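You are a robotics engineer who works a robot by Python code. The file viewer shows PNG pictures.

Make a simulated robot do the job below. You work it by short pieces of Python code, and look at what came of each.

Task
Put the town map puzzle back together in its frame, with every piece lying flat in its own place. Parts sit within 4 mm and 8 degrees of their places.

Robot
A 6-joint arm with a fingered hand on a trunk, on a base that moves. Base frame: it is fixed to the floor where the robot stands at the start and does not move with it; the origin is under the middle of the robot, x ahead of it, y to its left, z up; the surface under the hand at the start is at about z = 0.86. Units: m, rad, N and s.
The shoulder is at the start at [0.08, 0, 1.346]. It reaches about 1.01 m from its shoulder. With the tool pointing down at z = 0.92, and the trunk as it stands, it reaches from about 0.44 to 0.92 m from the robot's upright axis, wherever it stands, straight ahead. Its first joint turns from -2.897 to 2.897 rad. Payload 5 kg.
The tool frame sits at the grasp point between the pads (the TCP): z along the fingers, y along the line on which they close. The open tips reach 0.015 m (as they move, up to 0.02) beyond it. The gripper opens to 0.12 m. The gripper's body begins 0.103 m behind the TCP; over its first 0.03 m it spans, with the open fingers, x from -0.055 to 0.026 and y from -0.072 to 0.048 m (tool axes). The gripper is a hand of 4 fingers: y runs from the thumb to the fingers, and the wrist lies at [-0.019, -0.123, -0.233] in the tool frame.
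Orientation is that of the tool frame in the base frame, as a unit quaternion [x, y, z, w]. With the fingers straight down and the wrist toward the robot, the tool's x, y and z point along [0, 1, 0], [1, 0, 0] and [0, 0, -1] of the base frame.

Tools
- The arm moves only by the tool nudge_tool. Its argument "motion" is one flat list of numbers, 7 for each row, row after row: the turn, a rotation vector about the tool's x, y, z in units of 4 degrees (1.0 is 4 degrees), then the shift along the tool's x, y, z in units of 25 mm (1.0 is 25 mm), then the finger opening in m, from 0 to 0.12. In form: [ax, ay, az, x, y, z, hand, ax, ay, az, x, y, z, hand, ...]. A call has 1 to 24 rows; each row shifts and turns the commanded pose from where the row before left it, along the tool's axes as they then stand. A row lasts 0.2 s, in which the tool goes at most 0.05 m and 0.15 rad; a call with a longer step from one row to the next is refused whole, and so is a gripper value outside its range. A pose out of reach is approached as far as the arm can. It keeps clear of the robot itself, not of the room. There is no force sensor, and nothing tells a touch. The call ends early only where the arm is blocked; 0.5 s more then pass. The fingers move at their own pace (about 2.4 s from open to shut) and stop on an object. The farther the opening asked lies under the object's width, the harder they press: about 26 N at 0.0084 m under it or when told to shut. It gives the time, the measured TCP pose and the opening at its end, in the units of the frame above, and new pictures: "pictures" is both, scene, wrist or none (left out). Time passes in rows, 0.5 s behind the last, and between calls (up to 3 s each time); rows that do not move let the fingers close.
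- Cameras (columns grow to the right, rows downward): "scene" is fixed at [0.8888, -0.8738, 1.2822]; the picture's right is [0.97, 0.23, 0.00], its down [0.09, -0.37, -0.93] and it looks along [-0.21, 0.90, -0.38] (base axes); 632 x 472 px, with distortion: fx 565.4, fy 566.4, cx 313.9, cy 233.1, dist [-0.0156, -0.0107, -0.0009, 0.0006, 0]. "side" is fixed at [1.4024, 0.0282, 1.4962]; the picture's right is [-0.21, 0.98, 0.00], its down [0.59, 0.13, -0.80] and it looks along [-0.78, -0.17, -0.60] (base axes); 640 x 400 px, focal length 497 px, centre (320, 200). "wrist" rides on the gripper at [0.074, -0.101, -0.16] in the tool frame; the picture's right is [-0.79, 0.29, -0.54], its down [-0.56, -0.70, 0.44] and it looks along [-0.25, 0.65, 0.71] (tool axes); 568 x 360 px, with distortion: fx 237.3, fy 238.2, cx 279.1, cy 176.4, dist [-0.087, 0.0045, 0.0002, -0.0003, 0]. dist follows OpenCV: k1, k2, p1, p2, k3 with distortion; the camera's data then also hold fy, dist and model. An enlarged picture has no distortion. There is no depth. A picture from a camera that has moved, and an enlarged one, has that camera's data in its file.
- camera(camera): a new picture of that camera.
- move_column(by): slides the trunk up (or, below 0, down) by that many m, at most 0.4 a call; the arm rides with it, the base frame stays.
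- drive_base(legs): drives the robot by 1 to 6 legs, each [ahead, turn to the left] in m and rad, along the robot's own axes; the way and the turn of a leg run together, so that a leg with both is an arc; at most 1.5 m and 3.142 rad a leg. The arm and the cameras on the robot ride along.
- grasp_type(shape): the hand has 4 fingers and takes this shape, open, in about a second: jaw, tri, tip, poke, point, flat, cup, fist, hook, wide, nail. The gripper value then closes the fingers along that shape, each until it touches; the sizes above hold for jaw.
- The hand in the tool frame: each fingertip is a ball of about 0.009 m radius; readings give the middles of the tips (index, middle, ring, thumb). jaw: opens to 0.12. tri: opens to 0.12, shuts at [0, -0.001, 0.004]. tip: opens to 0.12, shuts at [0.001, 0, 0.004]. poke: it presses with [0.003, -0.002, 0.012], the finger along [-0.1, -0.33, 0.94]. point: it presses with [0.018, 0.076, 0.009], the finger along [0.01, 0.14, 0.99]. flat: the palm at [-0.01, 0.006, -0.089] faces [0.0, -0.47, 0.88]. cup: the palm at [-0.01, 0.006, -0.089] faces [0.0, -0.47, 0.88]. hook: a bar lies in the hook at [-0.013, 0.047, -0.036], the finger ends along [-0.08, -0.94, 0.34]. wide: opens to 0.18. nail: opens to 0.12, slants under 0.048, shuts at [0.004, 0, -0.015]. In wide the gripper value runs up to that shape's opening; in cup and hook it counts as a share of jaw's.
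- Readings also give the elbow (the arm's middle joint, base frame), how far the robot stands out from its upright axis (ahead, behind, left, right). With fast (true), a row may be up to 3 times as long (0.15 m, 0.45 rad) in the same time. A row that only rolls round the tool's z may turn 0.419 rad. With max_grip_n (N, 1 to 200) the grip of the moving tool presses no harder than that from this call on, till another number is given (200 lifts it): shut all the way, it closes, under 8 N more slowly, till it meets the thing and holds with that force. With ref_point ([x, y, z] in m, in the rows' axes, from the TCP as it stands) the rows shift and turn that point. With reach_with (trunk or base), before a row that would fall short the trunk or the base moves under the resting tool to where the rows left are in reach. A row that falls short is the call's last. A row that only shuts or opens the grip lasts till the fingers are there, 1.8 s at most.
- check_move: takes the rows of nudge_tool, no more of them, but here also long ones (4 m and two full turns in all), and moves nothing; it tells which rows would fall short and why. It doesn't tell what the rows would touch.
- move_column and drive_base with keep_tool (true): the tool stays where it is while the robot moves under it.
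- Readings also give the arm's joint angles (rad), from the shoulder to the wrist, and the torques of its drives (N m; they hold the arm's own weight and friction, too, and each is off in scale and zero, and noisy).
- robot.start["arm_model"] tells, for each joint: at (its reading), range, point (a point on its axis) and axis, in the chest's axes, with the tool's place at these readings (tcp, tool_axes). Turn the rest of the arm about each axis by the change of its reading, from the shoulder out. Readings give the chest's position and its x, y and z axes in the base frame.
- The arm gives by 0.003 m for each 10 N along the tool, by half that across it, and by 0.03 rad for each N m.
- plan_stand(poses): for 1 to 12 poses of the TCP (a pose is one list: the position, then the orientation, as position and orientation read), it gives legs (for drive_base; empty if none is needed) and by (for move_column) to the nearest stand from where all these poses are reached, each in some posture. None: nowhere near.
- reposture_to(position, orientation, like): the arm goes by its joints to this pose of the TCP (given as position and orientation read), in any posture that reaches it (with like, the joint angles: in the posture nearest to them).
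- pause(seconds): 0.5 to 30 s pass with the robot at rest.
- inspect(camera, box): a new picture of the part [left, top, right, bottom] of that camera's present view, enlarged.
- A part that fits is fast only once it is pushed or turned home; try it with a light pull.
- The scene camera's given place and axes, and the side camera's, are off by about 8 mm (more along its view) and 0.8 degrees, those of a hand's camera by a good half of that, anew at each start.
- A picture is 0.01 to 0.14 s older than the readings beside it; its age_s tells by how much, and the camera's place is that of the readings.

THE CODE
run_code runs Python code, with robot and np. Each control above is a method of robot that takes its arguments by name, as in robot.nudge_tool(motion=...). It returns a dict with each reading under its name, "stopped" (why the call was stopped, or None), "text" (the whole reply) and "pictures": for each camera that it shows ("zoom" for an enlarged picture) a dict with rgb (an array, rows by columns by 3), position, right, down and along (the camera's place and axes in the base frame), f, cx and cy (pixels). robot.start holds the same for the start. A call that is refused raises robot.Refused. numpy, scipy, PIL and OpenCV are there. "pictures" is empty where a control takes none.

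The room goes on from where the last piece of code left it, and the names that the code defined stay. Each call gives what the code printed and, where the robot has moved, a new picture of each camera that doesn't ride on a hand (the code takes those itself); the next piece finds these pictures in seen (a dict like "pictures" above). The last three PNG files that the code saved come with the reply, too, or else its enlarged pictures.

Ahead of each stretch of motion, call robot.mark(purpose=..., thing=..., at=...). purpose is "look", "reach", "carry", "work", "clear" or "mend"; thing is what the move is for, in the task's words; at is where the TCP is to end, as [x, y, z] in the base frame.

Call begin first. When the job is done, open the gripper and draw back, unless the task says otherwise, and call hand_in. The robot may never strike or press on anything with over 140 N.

Request:
begin()

```text
The code runs in /workdir/runs/start0.
t: 0.0
position: [0.6762, 0.2342, 1.1341]
orientation: [0.707, 0.707, 0.0, 0.001]
opening: 0.1195
shape: jaw
fingertips: [[0.0086, 0.0682, 0.0041], [-0.0133, 0.0683, 0.0042], [-0.0366, 0.0692, 0.0], [0.0, -0.0692, 0.0027]]
joint angles: [-0.426, 0.798, 0.0, 1.831, -0.278, -2.011, 0.225]
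joint torques: [-1.55, 31.1, 2.25, 11.74, -0.35, 1.86, 0.12]
elbow: [0.371, 0.1286, 1.0898]
trunk travel left (down, up): [-0.625, 0.215]
robot x, y, heading: [0.0026, -0.0, 0.0]
stands out: [0.768, 0.296, 0.338, 0.338]
chest position: [0.0006, -0.0003, 1.3469]
chest axes: [[1.0, 0.0, -0.0001], [0.0, 1.0, -0.0001], [0.0001, 0.0001, 1.0]]
at 0 s; pictures: scene, side
```

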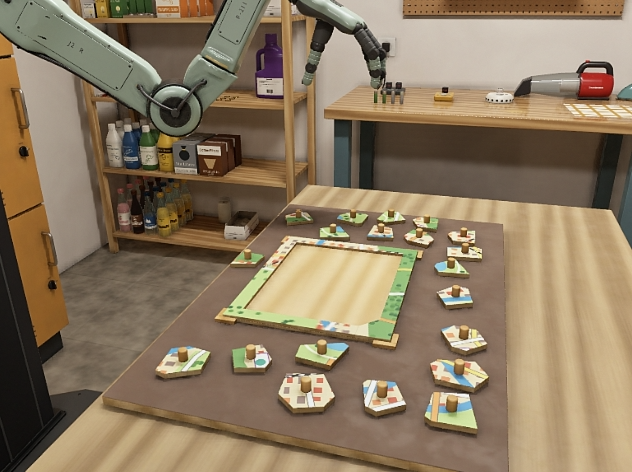

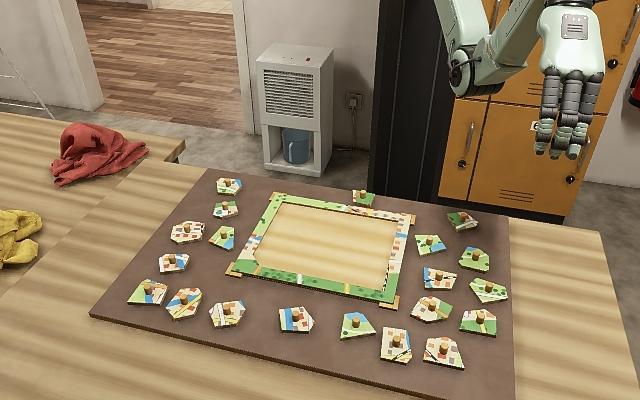

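```python
import numpy as np, cv2, json, os, time
from PIL import Image
print(robot.start.keys())
for k,v in robot.start.items():
    if k not in('pictures','text'): print(k, v)
for k,p in robot.start['pictures'].items():
    print(k,{a:(b if a!='rgb' else b.shape) for a,b in p.items()})
r=robot.camera(camera='wrist')
p=r['pictures']['wrist']
print({a:(b if a!='rgb' else b.shape) for a,b in p.items()})
Image.fromarray(p['rgb']).save('w0.png')
r=robot.inspect(camera='side',box=[80,150,520,400])
p=r['pictures']['zoom']
print({a:(b if a!='rgb' else b.shape) for a,b in p.items()})
Image.fromarray(p['rgb']).save('z0.png')
print(r['text'])
```

```text
dict_keys(['stopped', 'text', 't', 'position', 'orientation', 'opening', 'shape', 'fingertips', 'joint angles', 'joint torques', 'elbow', 'trunk travel left (down, up)', 'robot x, y, heading', 'stands out', 'chest position', 'chest axes', 'pictures', 'arm_model'])
stopped None
t 0.0
position [0.6762, 0.2342, 1.1341]
orientation [0.707, 0.707, 0.0, 0.001]
opening 0.1195
shape jaw
fingertips [[0.0086, 0.0682, 0.0041], [-0.0133, 0.0683, 0.0042], [-0.0366, 0.0692, 0.0], [0.0, -0.0692, 0.0027]]
joint angles [-0.426, 0.798, 0.0, 1.831, -0.278, -2.011, 0.225]
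joint torques [-1.55, 31.1, 2.25, 11.74, -0.35, 1.86, 0.12]
elbow [0.371, 0.1286, 1.0898]
trunk travel left (down, up) [-0.625, 0.215]
robot x, y, heading [0.0026, -0.0, 0.0]
stands out [0.768, 0.296, 0.338, 0.338]
chest position [0.0006, -0.0003, 1.3469]
chest axes [[1.0, 0.0, -0.0001], [0.0, 1.0, -0.0001], [0.0001, 0.0001, 1.0]]
arm_model {'at': [-0.42551, 0.79779, 0.0, 1.83085, -0.27838, -2.0101, 0.22585], 'range': [[-2.86234, 2.86234], [-1.15192, 2.16421], [0.0, 0.0], [0.03491, 2.56563], [-2.86234, 2.86234], [-2.00713, 2.00713], [-3.00197, 3.00197]], 'point': [[0.0799, -0.0001, 0.1051], [0.0799, -0.0001, 0.0001], [0.1595, 0.036, -0.0852], [0.3699, 0.1314, -0.2565], [0.4492, 0.1673, -0.1807], [0.5525, 0.2141, 0.0207], [0.5948, 0.2142, -0.0351]], 'axis': [[0.0001, 0.0001, -1.0], [0.4128, -0.9108, 0.0], [0.0, 0.0, 0.0], [0.4128, -0.9108, 0.0], [0.4469, 0.2025, 0.8714], [0.1789, -0.9746, 0.1348], [0.6032, 0.0005, -0.7976]], 'slides': [False, False, False, False, False, False, False], 'tcp': [0.6759, 0.2337, -0.2121], 'tool_axes': [[-0.0003, 1.0, 0.0004], [1.0, 0.0003, 0.0018], [0.0018, 0.0004, -1.0]]}
scene {'position': array([ 0.8888, -0.8738,  1.2822]), 'right': array([0.9731, 0.2305, 0.    ]), 'down': array([ 0.0872, -0.368 , -0.9257]), 'along': array([-0.2133,  0.9008, -0.3782]), 'f': 565.4, 'cx': 313.9, 'cy': 233.1, 'fy': 566.4, 'dist': array([-0.0156, -0.0107, -0.0009,  0.0006,  0.    ]), 'model': 'radial', 'age_s': 0.105, 'rgb': (472, 632, 3)}
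wrist {'position': array([0.5743, 0.3074, 1.293 ]), 'right': array([ 0.2874, -0.7892,  0.5426]), 'down': array([-0.699 , -0.5602, -0.4446]), 'along': array([ 0.6548, -0.2515, -0.7127]), 'f': 237.3, 'cx': 279.1, 'cy': 176.4, 'fy': 238.2, 'dist': array([-0.087 ,  0.0045,  0.0002, -0.0003,  0.    ]), 'model': 'radial', 'age_s': 0.034, 'rgb': (360, 568, 3)}
side {'position': array([1.4024, 0.0282, 1.4962]), 'right': array([-0.2134,  0.977 ,  0.    ]), 'down': array([ 0.5887,  0.1286, -0.7981]), 'along': array([-0.7797, -0.1703, -0.6026]), 'f': 496.6, 'cx': 320.0, 'cy': 200.0, 'age_s': 0.09, 'rgb': (400, 640, 3)}
{'position': array([0.5743, 0.3074, 1.293 ]), 'right': array([ 0.2874, -0.7892,  0.5426]), 'down': array([-0.699 , -0.5602, -0.4446]), 'along': array([ 0.6548, -0.2515, -0.7127]), 'f': 237.3, 'cx': 279.1, 'cy': 176.4, 'fy': 238.2, 'dist': array([-0.087 ,  0.0045,  0.0002, -0.0003,  0.    ]), 'model': 'radial', 'age_s': 0.034, 'rgb': (360, 568, 3)}
{'position': array([1.4024, 0.0282, 1.4962]), 'right': array([-0.2134,  0.977 ,  0.    ]), 'down': array([ 0.5887,  0.1286, -0.7981]), 'along': array([-0.7797, -0.1703, -0.6026]), 'f': 722.3, 'cx': 349.1, 'cy': 109.1, 'age_s': 0.09, 'rgb': (400, 640, 3)}
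1.45 times; it has an f, cx and cy of its own
at 0 s; pictures: w0.png, z0.png
```

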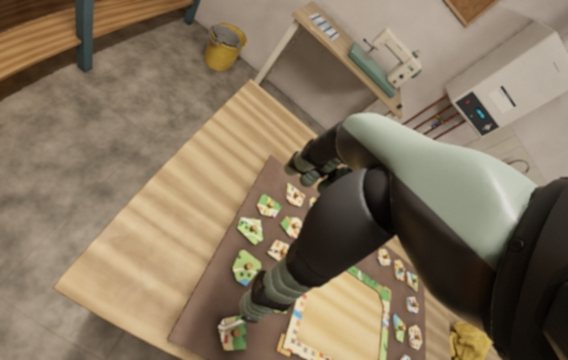

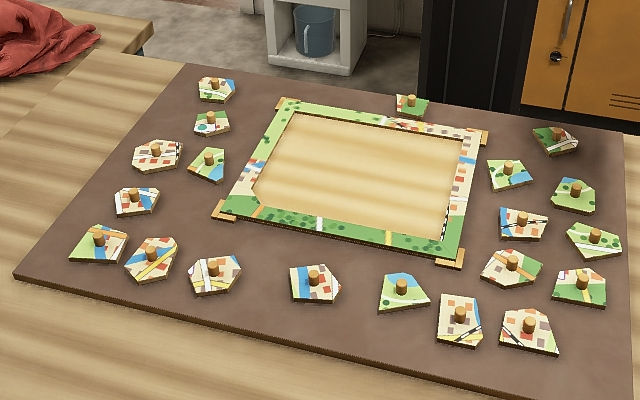

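```python
import pickle
print(os.getcwd())
def tiles(cam, x0,y0,x1,y1, W,H, z=6.0, ov=0.85):
    w,h=W/z,H/z
    nx=int(np.ceil((x1-x0-w)/(w*ov)))+1; ny=int(np.ceil((y1-y0-h)/(h*ov)))+1
    out=[]
    for yy in np.linspace(y0,y1-h,max(ny,1)):
        for xx in np.linspace(x0,x1-w,max(nx,1)):
            r=robot.inspect(camera=cam,box=[float(xx),float(yy),float(xx+w),float(yy+h)])
            out.append(r['pictures']['zoom'])
    return out
t=time.time()
T_side=tiles('side',80,160,530,400,640,400)
T_scene=tiles('scene',95,185,520,472,632,472)
print(len(T_side),len(T_scene),time.time()-t)
for p in T_side[:2]+T_scene[:2]: print({a:(b if a!='rgb' else b.shape) for a,b in p.items()})
pickle.dump((T_side,T_scene),open('tiles0.pkl','wb'))
Image.fromarray(T_side[8]['rgb']).save('a.png')
Image.fromarray(T_scene[17]['rgb']).save('b.png')
```

```text
/workdir/runs/start0
25 25 43.489466190338135
{'position': array([1.4024, 0.0282, 1.4962]), 'right': array([-0.2134,  0.977 ,  0.    ]), 'down': array([ 0.5887,  0.1286, -0.7981]), 'along': array([-0.7797, -0.1703, -0.6026]), 'f': 2978.1, 'cx': 1439.3, 'cy': 239.9, 'age_s': 0.09, 'rgb': (400, 640, 3)}
{'position': array([1.4024, 0.0282, 1.4962]), 'right': array([-0.2134,  0.977 ,  0.    ]), 'down': array([ 0.5887,  0.1286, -0.7981]), 'along': array([-0.7797, -0.1703, -0.6026]), 'f': 2978.1, 'cx': 924.8, 'cy': 239.9, 'age_s': 0.09, 'rgb': (400, 640, 3)}
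{'position': array([ 0.8888, -0.8738,  1.2822]), 'right': array([0.9731, 0.2305, 0.    ]), 'down': array([ 0.0872, -0.368 , -0.9257]), 'along': array([-0.2133,  0.9008, -0.3782]), 'f': 3374.3, 'cx': 1310.6, 'cy': 288.0, 'age_s': 0.105, 'rgb': (472, 632, 3)}
{'position': array([ 0.8888, -0.8738,  1.2822]), 'right': array([0.9731, 0.2305, 0.    ]), 'down': array([ 0.0872, -0.368 , -0.9257]), 'along': array([-0.2133,  0.9008, -0.3782]), 'f': 3384.8, 'cx': 833.5, 'cy': 288.1, 'age_s': 0.105, 'rgb': (472, 632, 3)}
at 0 s; pictures: a.png, b.png
```

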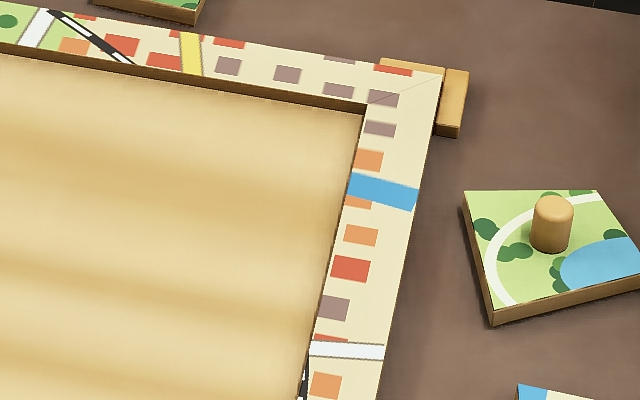

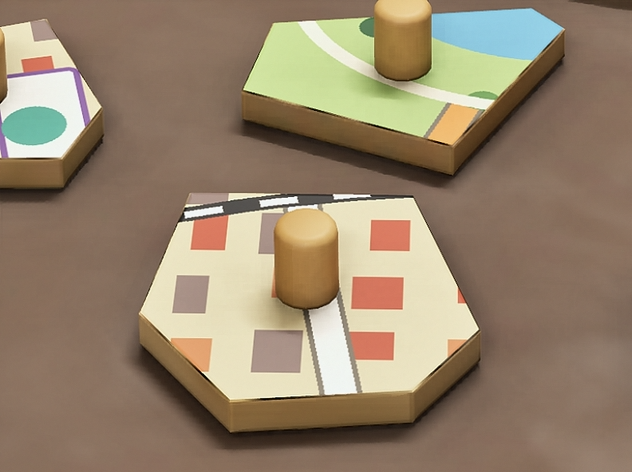

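```python
def mosaic(T,f):
    # virtual pinhole with focal f
    xs=[];ys=[]
    for p in T:
        H,W=p['rgb'].shape[:2]
        xs+= [(0-p['cx'])/p['f']*f,(W-p['cx'])/p['f']*f]; ys+=[(0-p['cy'])/p['f']*f,(H-p['cy'])/p['f']*f]
    cx=-np.floor(min(xs)); cy=-np.floor(min(ys))
    W=int(max(xs)+cx); H=int(max(ys)+cy)
    acc=np.zeros((H,W,3),np.float32); ws=np.zeros((H,W),np.float32)
    for p in T:
        s=f/p['f']
        M=np.array([[s,0,cx-s*p['cx']],[0,s,cy-s*p['cy']]])
        h,w=p['rgb'].shape[:2]
        wx=np.minimum(np.arange(w)+1,w-np.arange(w)); wy=np.minimum(np.arange(h)+1,h-np.arange(h))
        wt=(np.minimum(wx[None],wy[:,None]).astype(np.float32))**2
        a=cv2.warpAffine(p['rgb'].astype(np.float32),M,(W,H),flags=cv2.INTER_CUBIC,borderMode=cv2.BORDER_REPLICATE)
        b=cv2.warpAffine(wt,M,(W,H))
        acc+=a*b[...,None]; ws+=b
    img=np.clip(acc/np.maximum(ws,1e-6)[...,None],0,255).astype(np.uint8)
    p=T[0]
    return dict(rgb=img,f=f,cx=cx,cy=cy,position=np.array(p['position']),right=np.array(p['right']),down=np.array(p['down']),along=np.array(p['along']))
M_side=mosaic(T_side,2978.1); M_scene=mosaic(T_scene,3384.0)
Image.fromarray(M_side['rgb']).save('M_side.png'); Image.fromarray(M_scene['rgb']).save('M_scene.png')
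print(M_side['rgb'].shape,M_side['cx'],M_side['cy'],M_scene['rgb'].shape,M_scene['cx'],M_scene['cy'])
```

```text
(1439, 2699, 3) 1440.0 240.0 (1727, 2563, 3) 1322.0 289.0
at 0 s; pictures: none, as the robot has not moved
```

View /workdir/runs/start0/M_side.png

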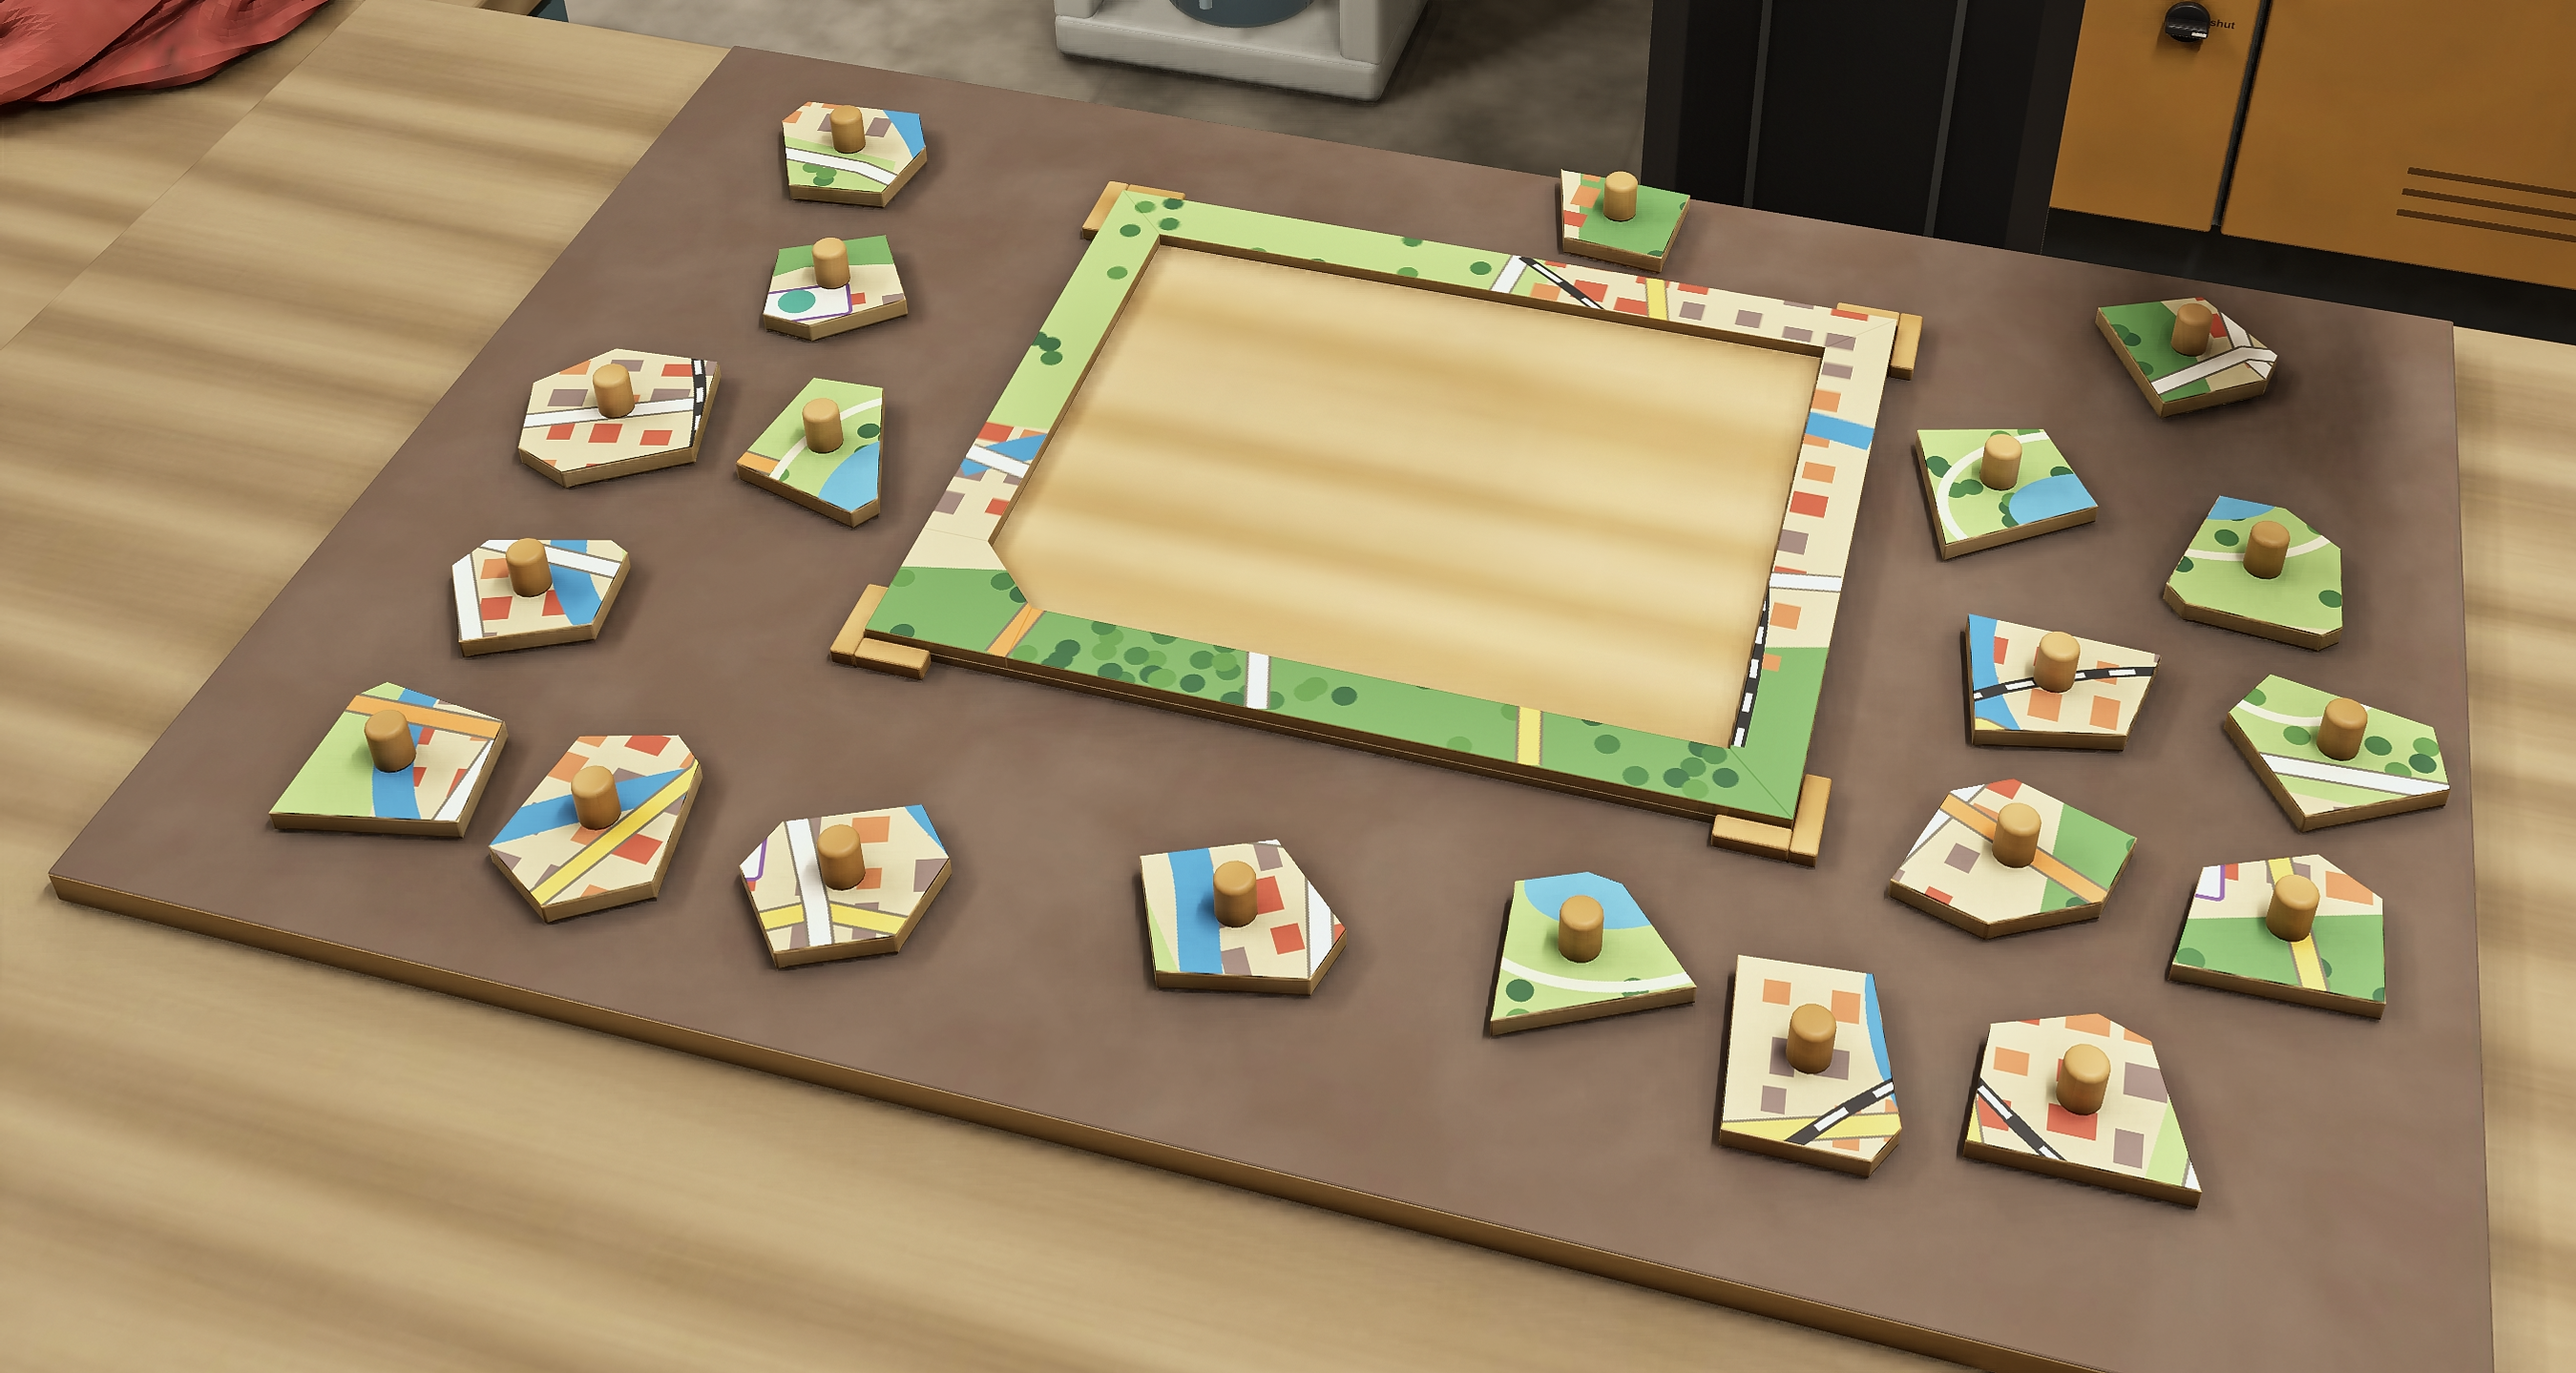

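View /workdir/runs/start0/M_scene.png

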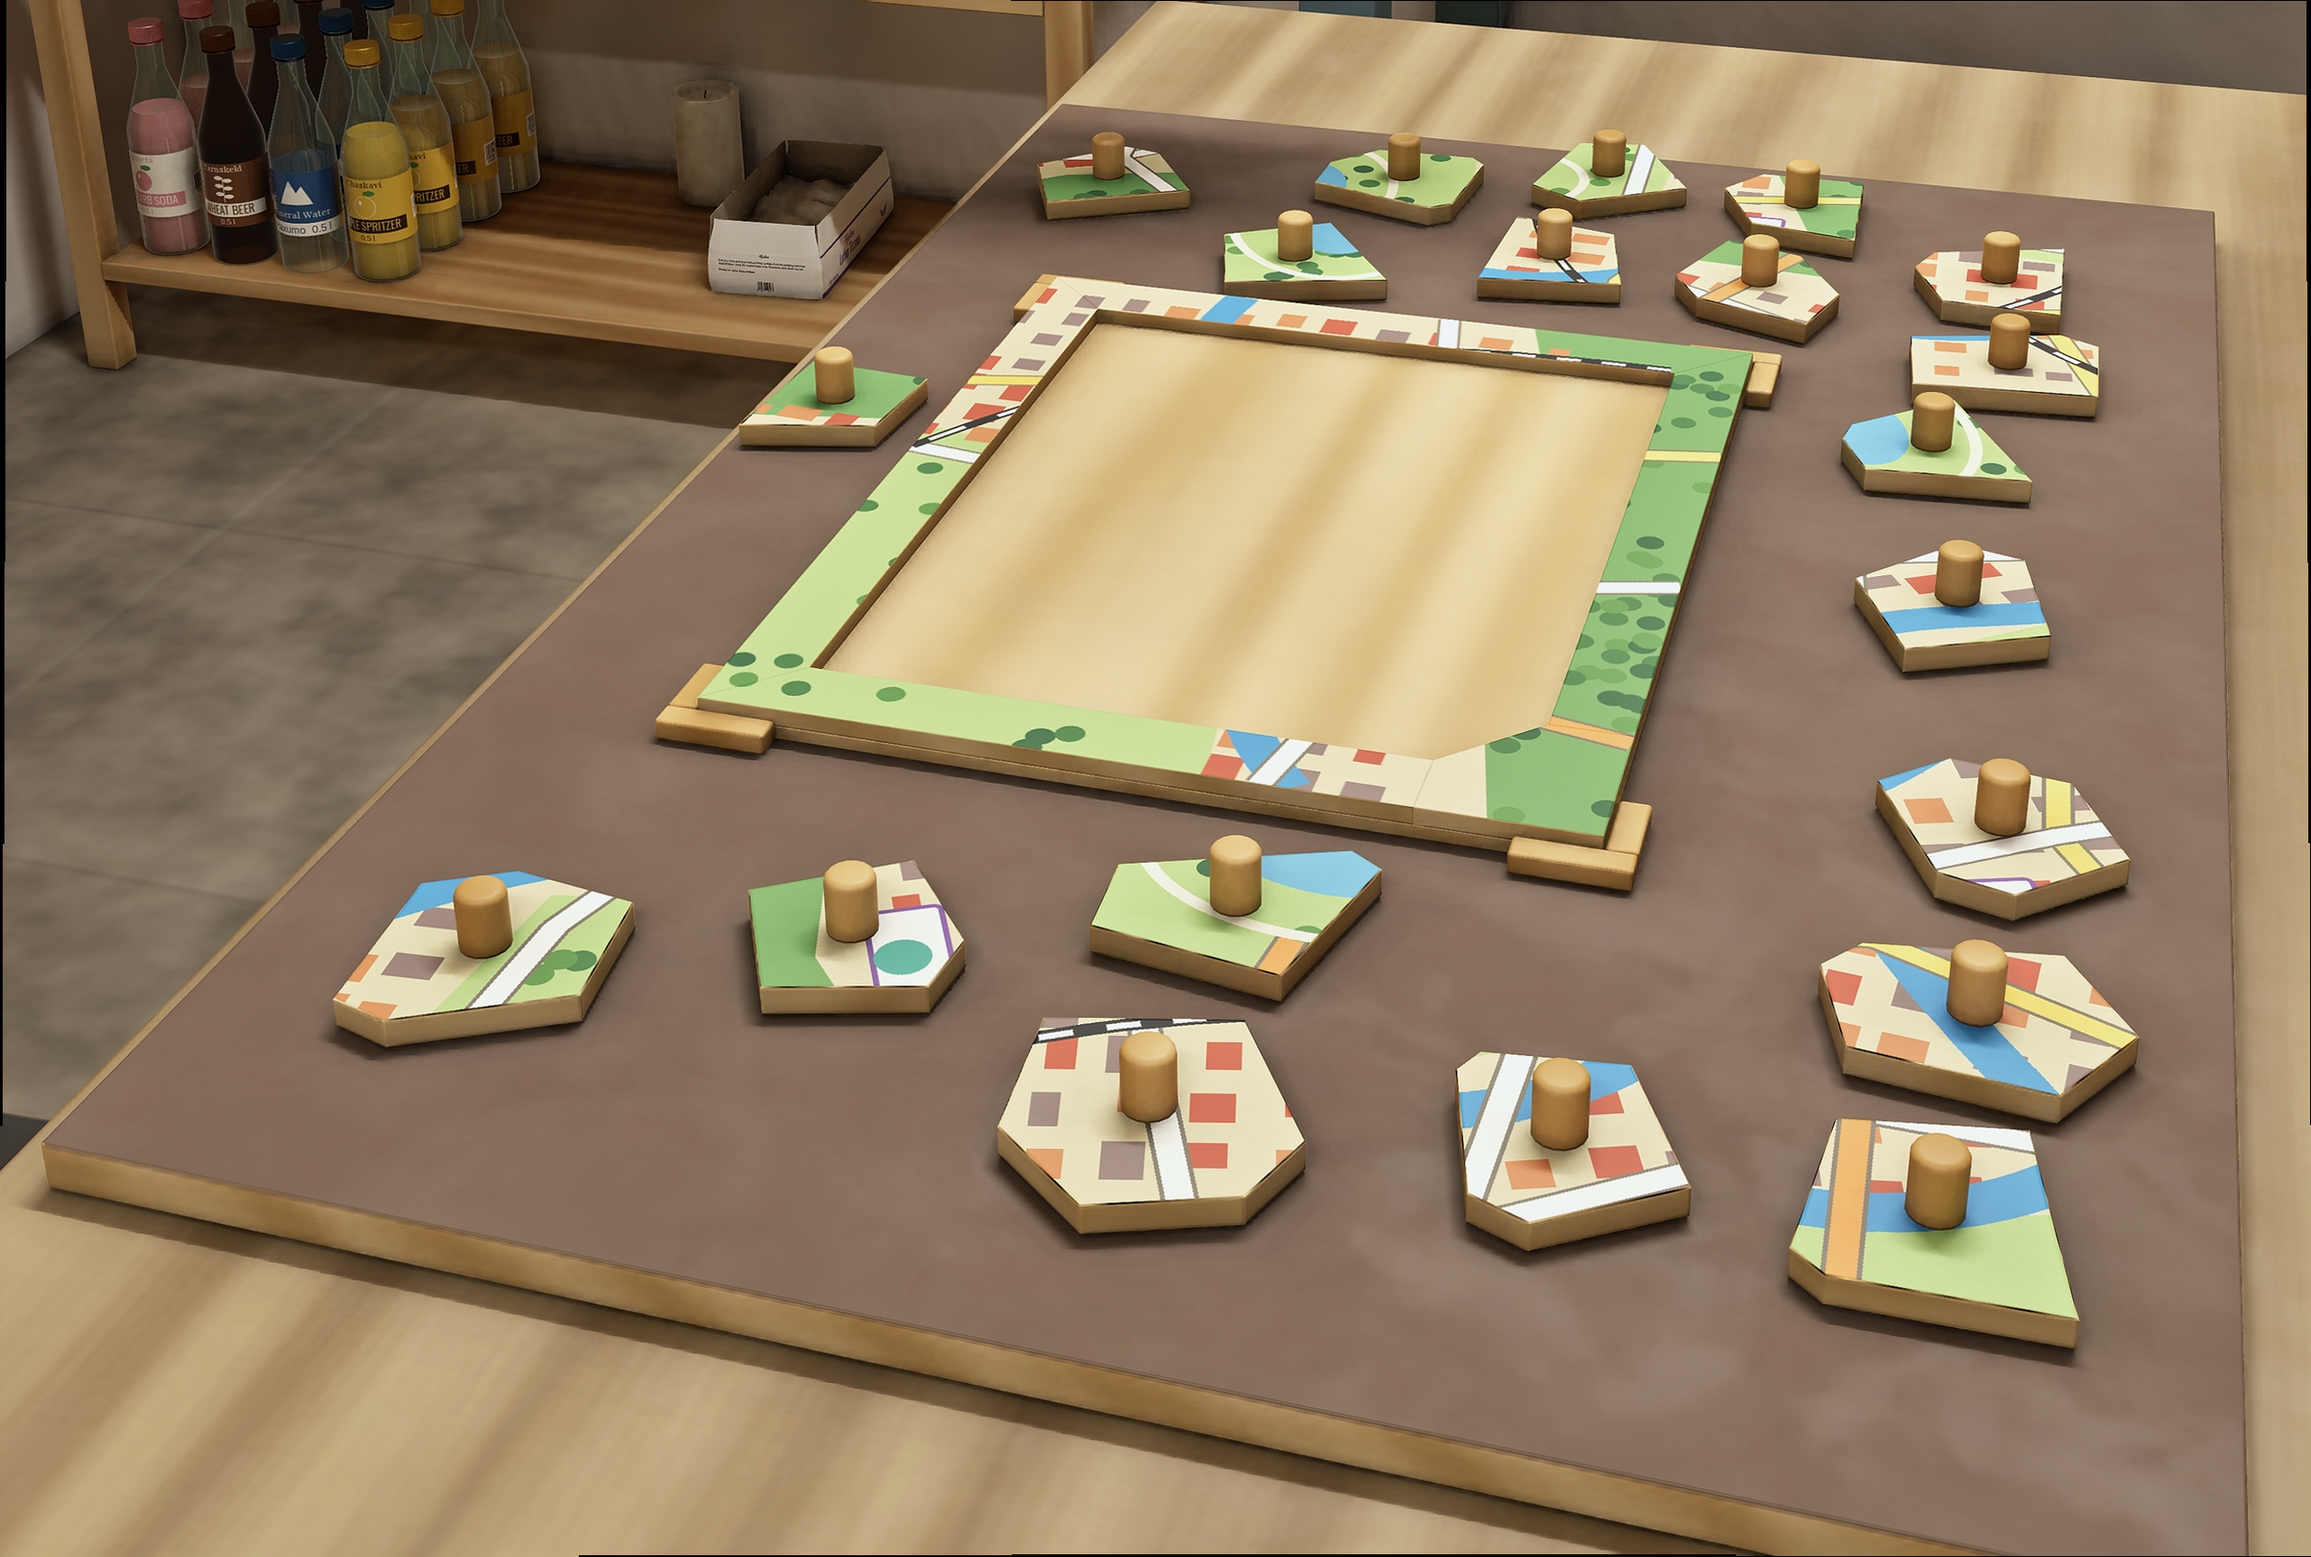

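```python
from scipy.spatial.transform import Rotation as Rot
from scipy.optimize import least_squares
def camR(p):
    R=np.array([p['right'],p['down'],p['along']],float)
    U,_,Vt=np.linalg.svd(R); return U@Vt
class Cam:
    def __init__(s,R,pos): s.R=np.array(R); s.pos=np.array(pos,float)
    def adj(s,d): return Cam(s.R@Rot.from_rotvec(d[:3]).as_matrix().T, s.pos+d[3:6])
    def proj(s,P,K):
        q=(np.asarray(P,float)-s.pos)@s.R.T
        return np.stack([q[...,0]/q[...,2]*K['f']+K['cx'],q[...,1]/q[...,2]*K['f']+K['cy']],-1)
    def ray(s,uv,K):
        uv=np.asarray(uv,float)
        d=np.stack([(uv[...,0]-K['cx'])/K['f'],(uv[...,1]-K['cy'])/K['f'],np.ones(uv.shape[:-1])],-1)@s.R
        return d/np.linalg.norm(d,axis=-1,keepdims=True)
    def onz(s,uv,K,z):
        d=s.ray(uv,K); t=(z-s.pos[2])/d[...,2]
        return s.pos+d*t[...,None]
C0={'side':Cam(camR(M_side),M_side['position']),'scene':Cam(camR(M_scene),M_scene['position'])}
def tri(rays):
    A=np.zeros((3,3));b=np.zeros(3)
    for o,d in rays:
        Pm=np.eye(3)-np.outer(d,d); A+=Pm; b+=Pm@o
    X=np.linalg.solve(A,b)
    return X,[np.linalg.norm(np.cross(X-o,d)) for o,d in rays]
s1=2699/2576; s2=2563/2327
pairs={'in_a':((1160,235),(816,673)),'in_b':((1823,347),(1105,312)),'in_c':((1733,747),(1685,374)),'in_d':((1030,603),(1558,732)),'in_e':((989,541),(1444,765)),
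'mat1':((735,46),(44,1152)),'mat2':((2452,322),(1070,104)),'p1':((2200,1190),(2079,250)),'p2':((271,814),(2092,1329))}
for k,(a,b) in pairs.items():
    X,e=tri([(C0['side'].pos,C0['side'].ray(np.array(a)*s1,M_side)),(C0['scene'].pos,C0['scene'].ray(np.array(b)*s2,M_scene))])
    print(k,X.round(4),np.round(e,4))
# hand tiles
Hs=tiles('side',515,60,621.7,170,640,400)
Hc=tiles('scene',285,0,400,100,632,472)
MH_side=mosaic(Hs,2978.1); MH_scene=mosaic(Hc,3384.)
Image.fromarray(MH_side['rgb']).save('a.png'); Image.fromarray(MH_scene['rgb']).save('b.png')
```

```text
in_a [ 0.6308 -0.2188  0.8835] [0.001 0.001]
in_b [0.6458 0.0179 0.887 ] [0.0003 0.0003]
in_c [0.8346 0.009  0.8887] [0.0001 0.0001]
in_d [ 0.8211 -0.2064  0.8856] [0.0018 0.0018]
in_e [ 0.7962 -0.2276  0.8847] [0.0013 0.0013]
mat1 [ 0.5341 -0.4223  0.8718] [0.0021 0.0021]
mat2 [0.5757 0.2289 0.8804] [0.0016 0.0016]
p1 [0.9564 0.1371 0.8911] [0.0002 0.0002]
p2 [ 0.9438 -0.3912  0.8819] [0.0023 0.0023]
at 0 s; pictures: a.png, b.png
```

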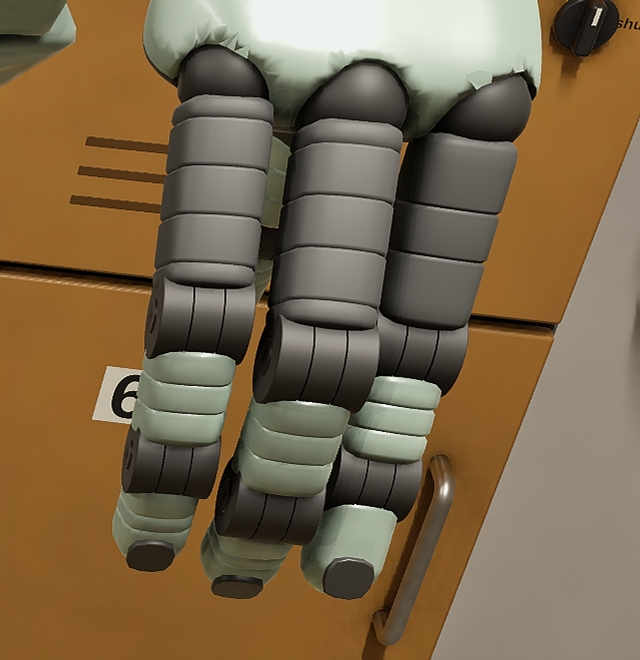

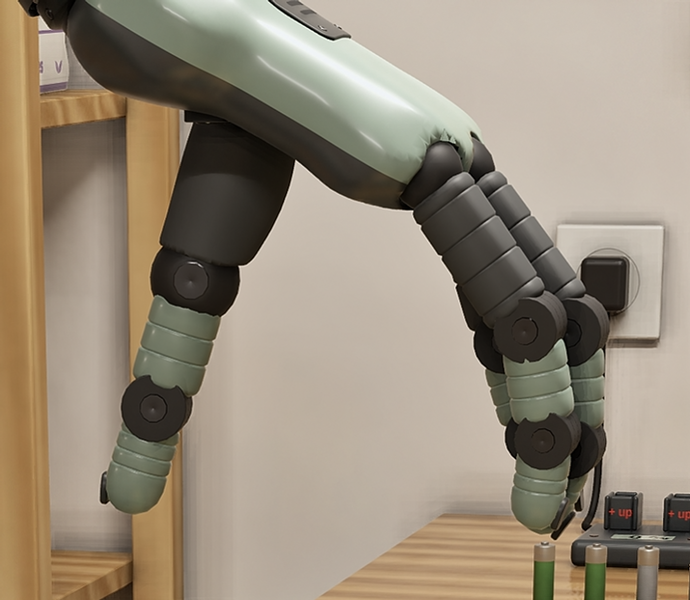

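```python
def topdown(M,cam,z,x0,x1,y0,y1,res):
    # image: rows = x (down = +x), cols = +y to the right  (as seen from above, from the side camera)
    xs=np.arange(x0,x1,res); ys=np.arange(y0,y1,res)
    X,Y=np.meshgrid(xs,ys,indexing='ij')
    uv=cam.proj(np.stack([X,Y,np.full_like(X,z)],-1),M).astype(np.float32)
    return cv2.remap(M['rgb'],uv[...,0],uv[...,1],cv2.INTER_CUBIC)
A=topdown(M_side,C0['side'],0.886,0.52,1.0,-0.45,0.25,0.0003)
B=topdown(M_scene,C0['scene'],0.886,0.52,1.0,-0.45,0.25,0.0003)
Image.fromarray(A).save('tdA.png');Image.fromarray(B).save('tdB.png')
print(A.shape)
```

```text
(1600, 2334, 3)
at 0 s; pictures: none, as the robot has not moved
```

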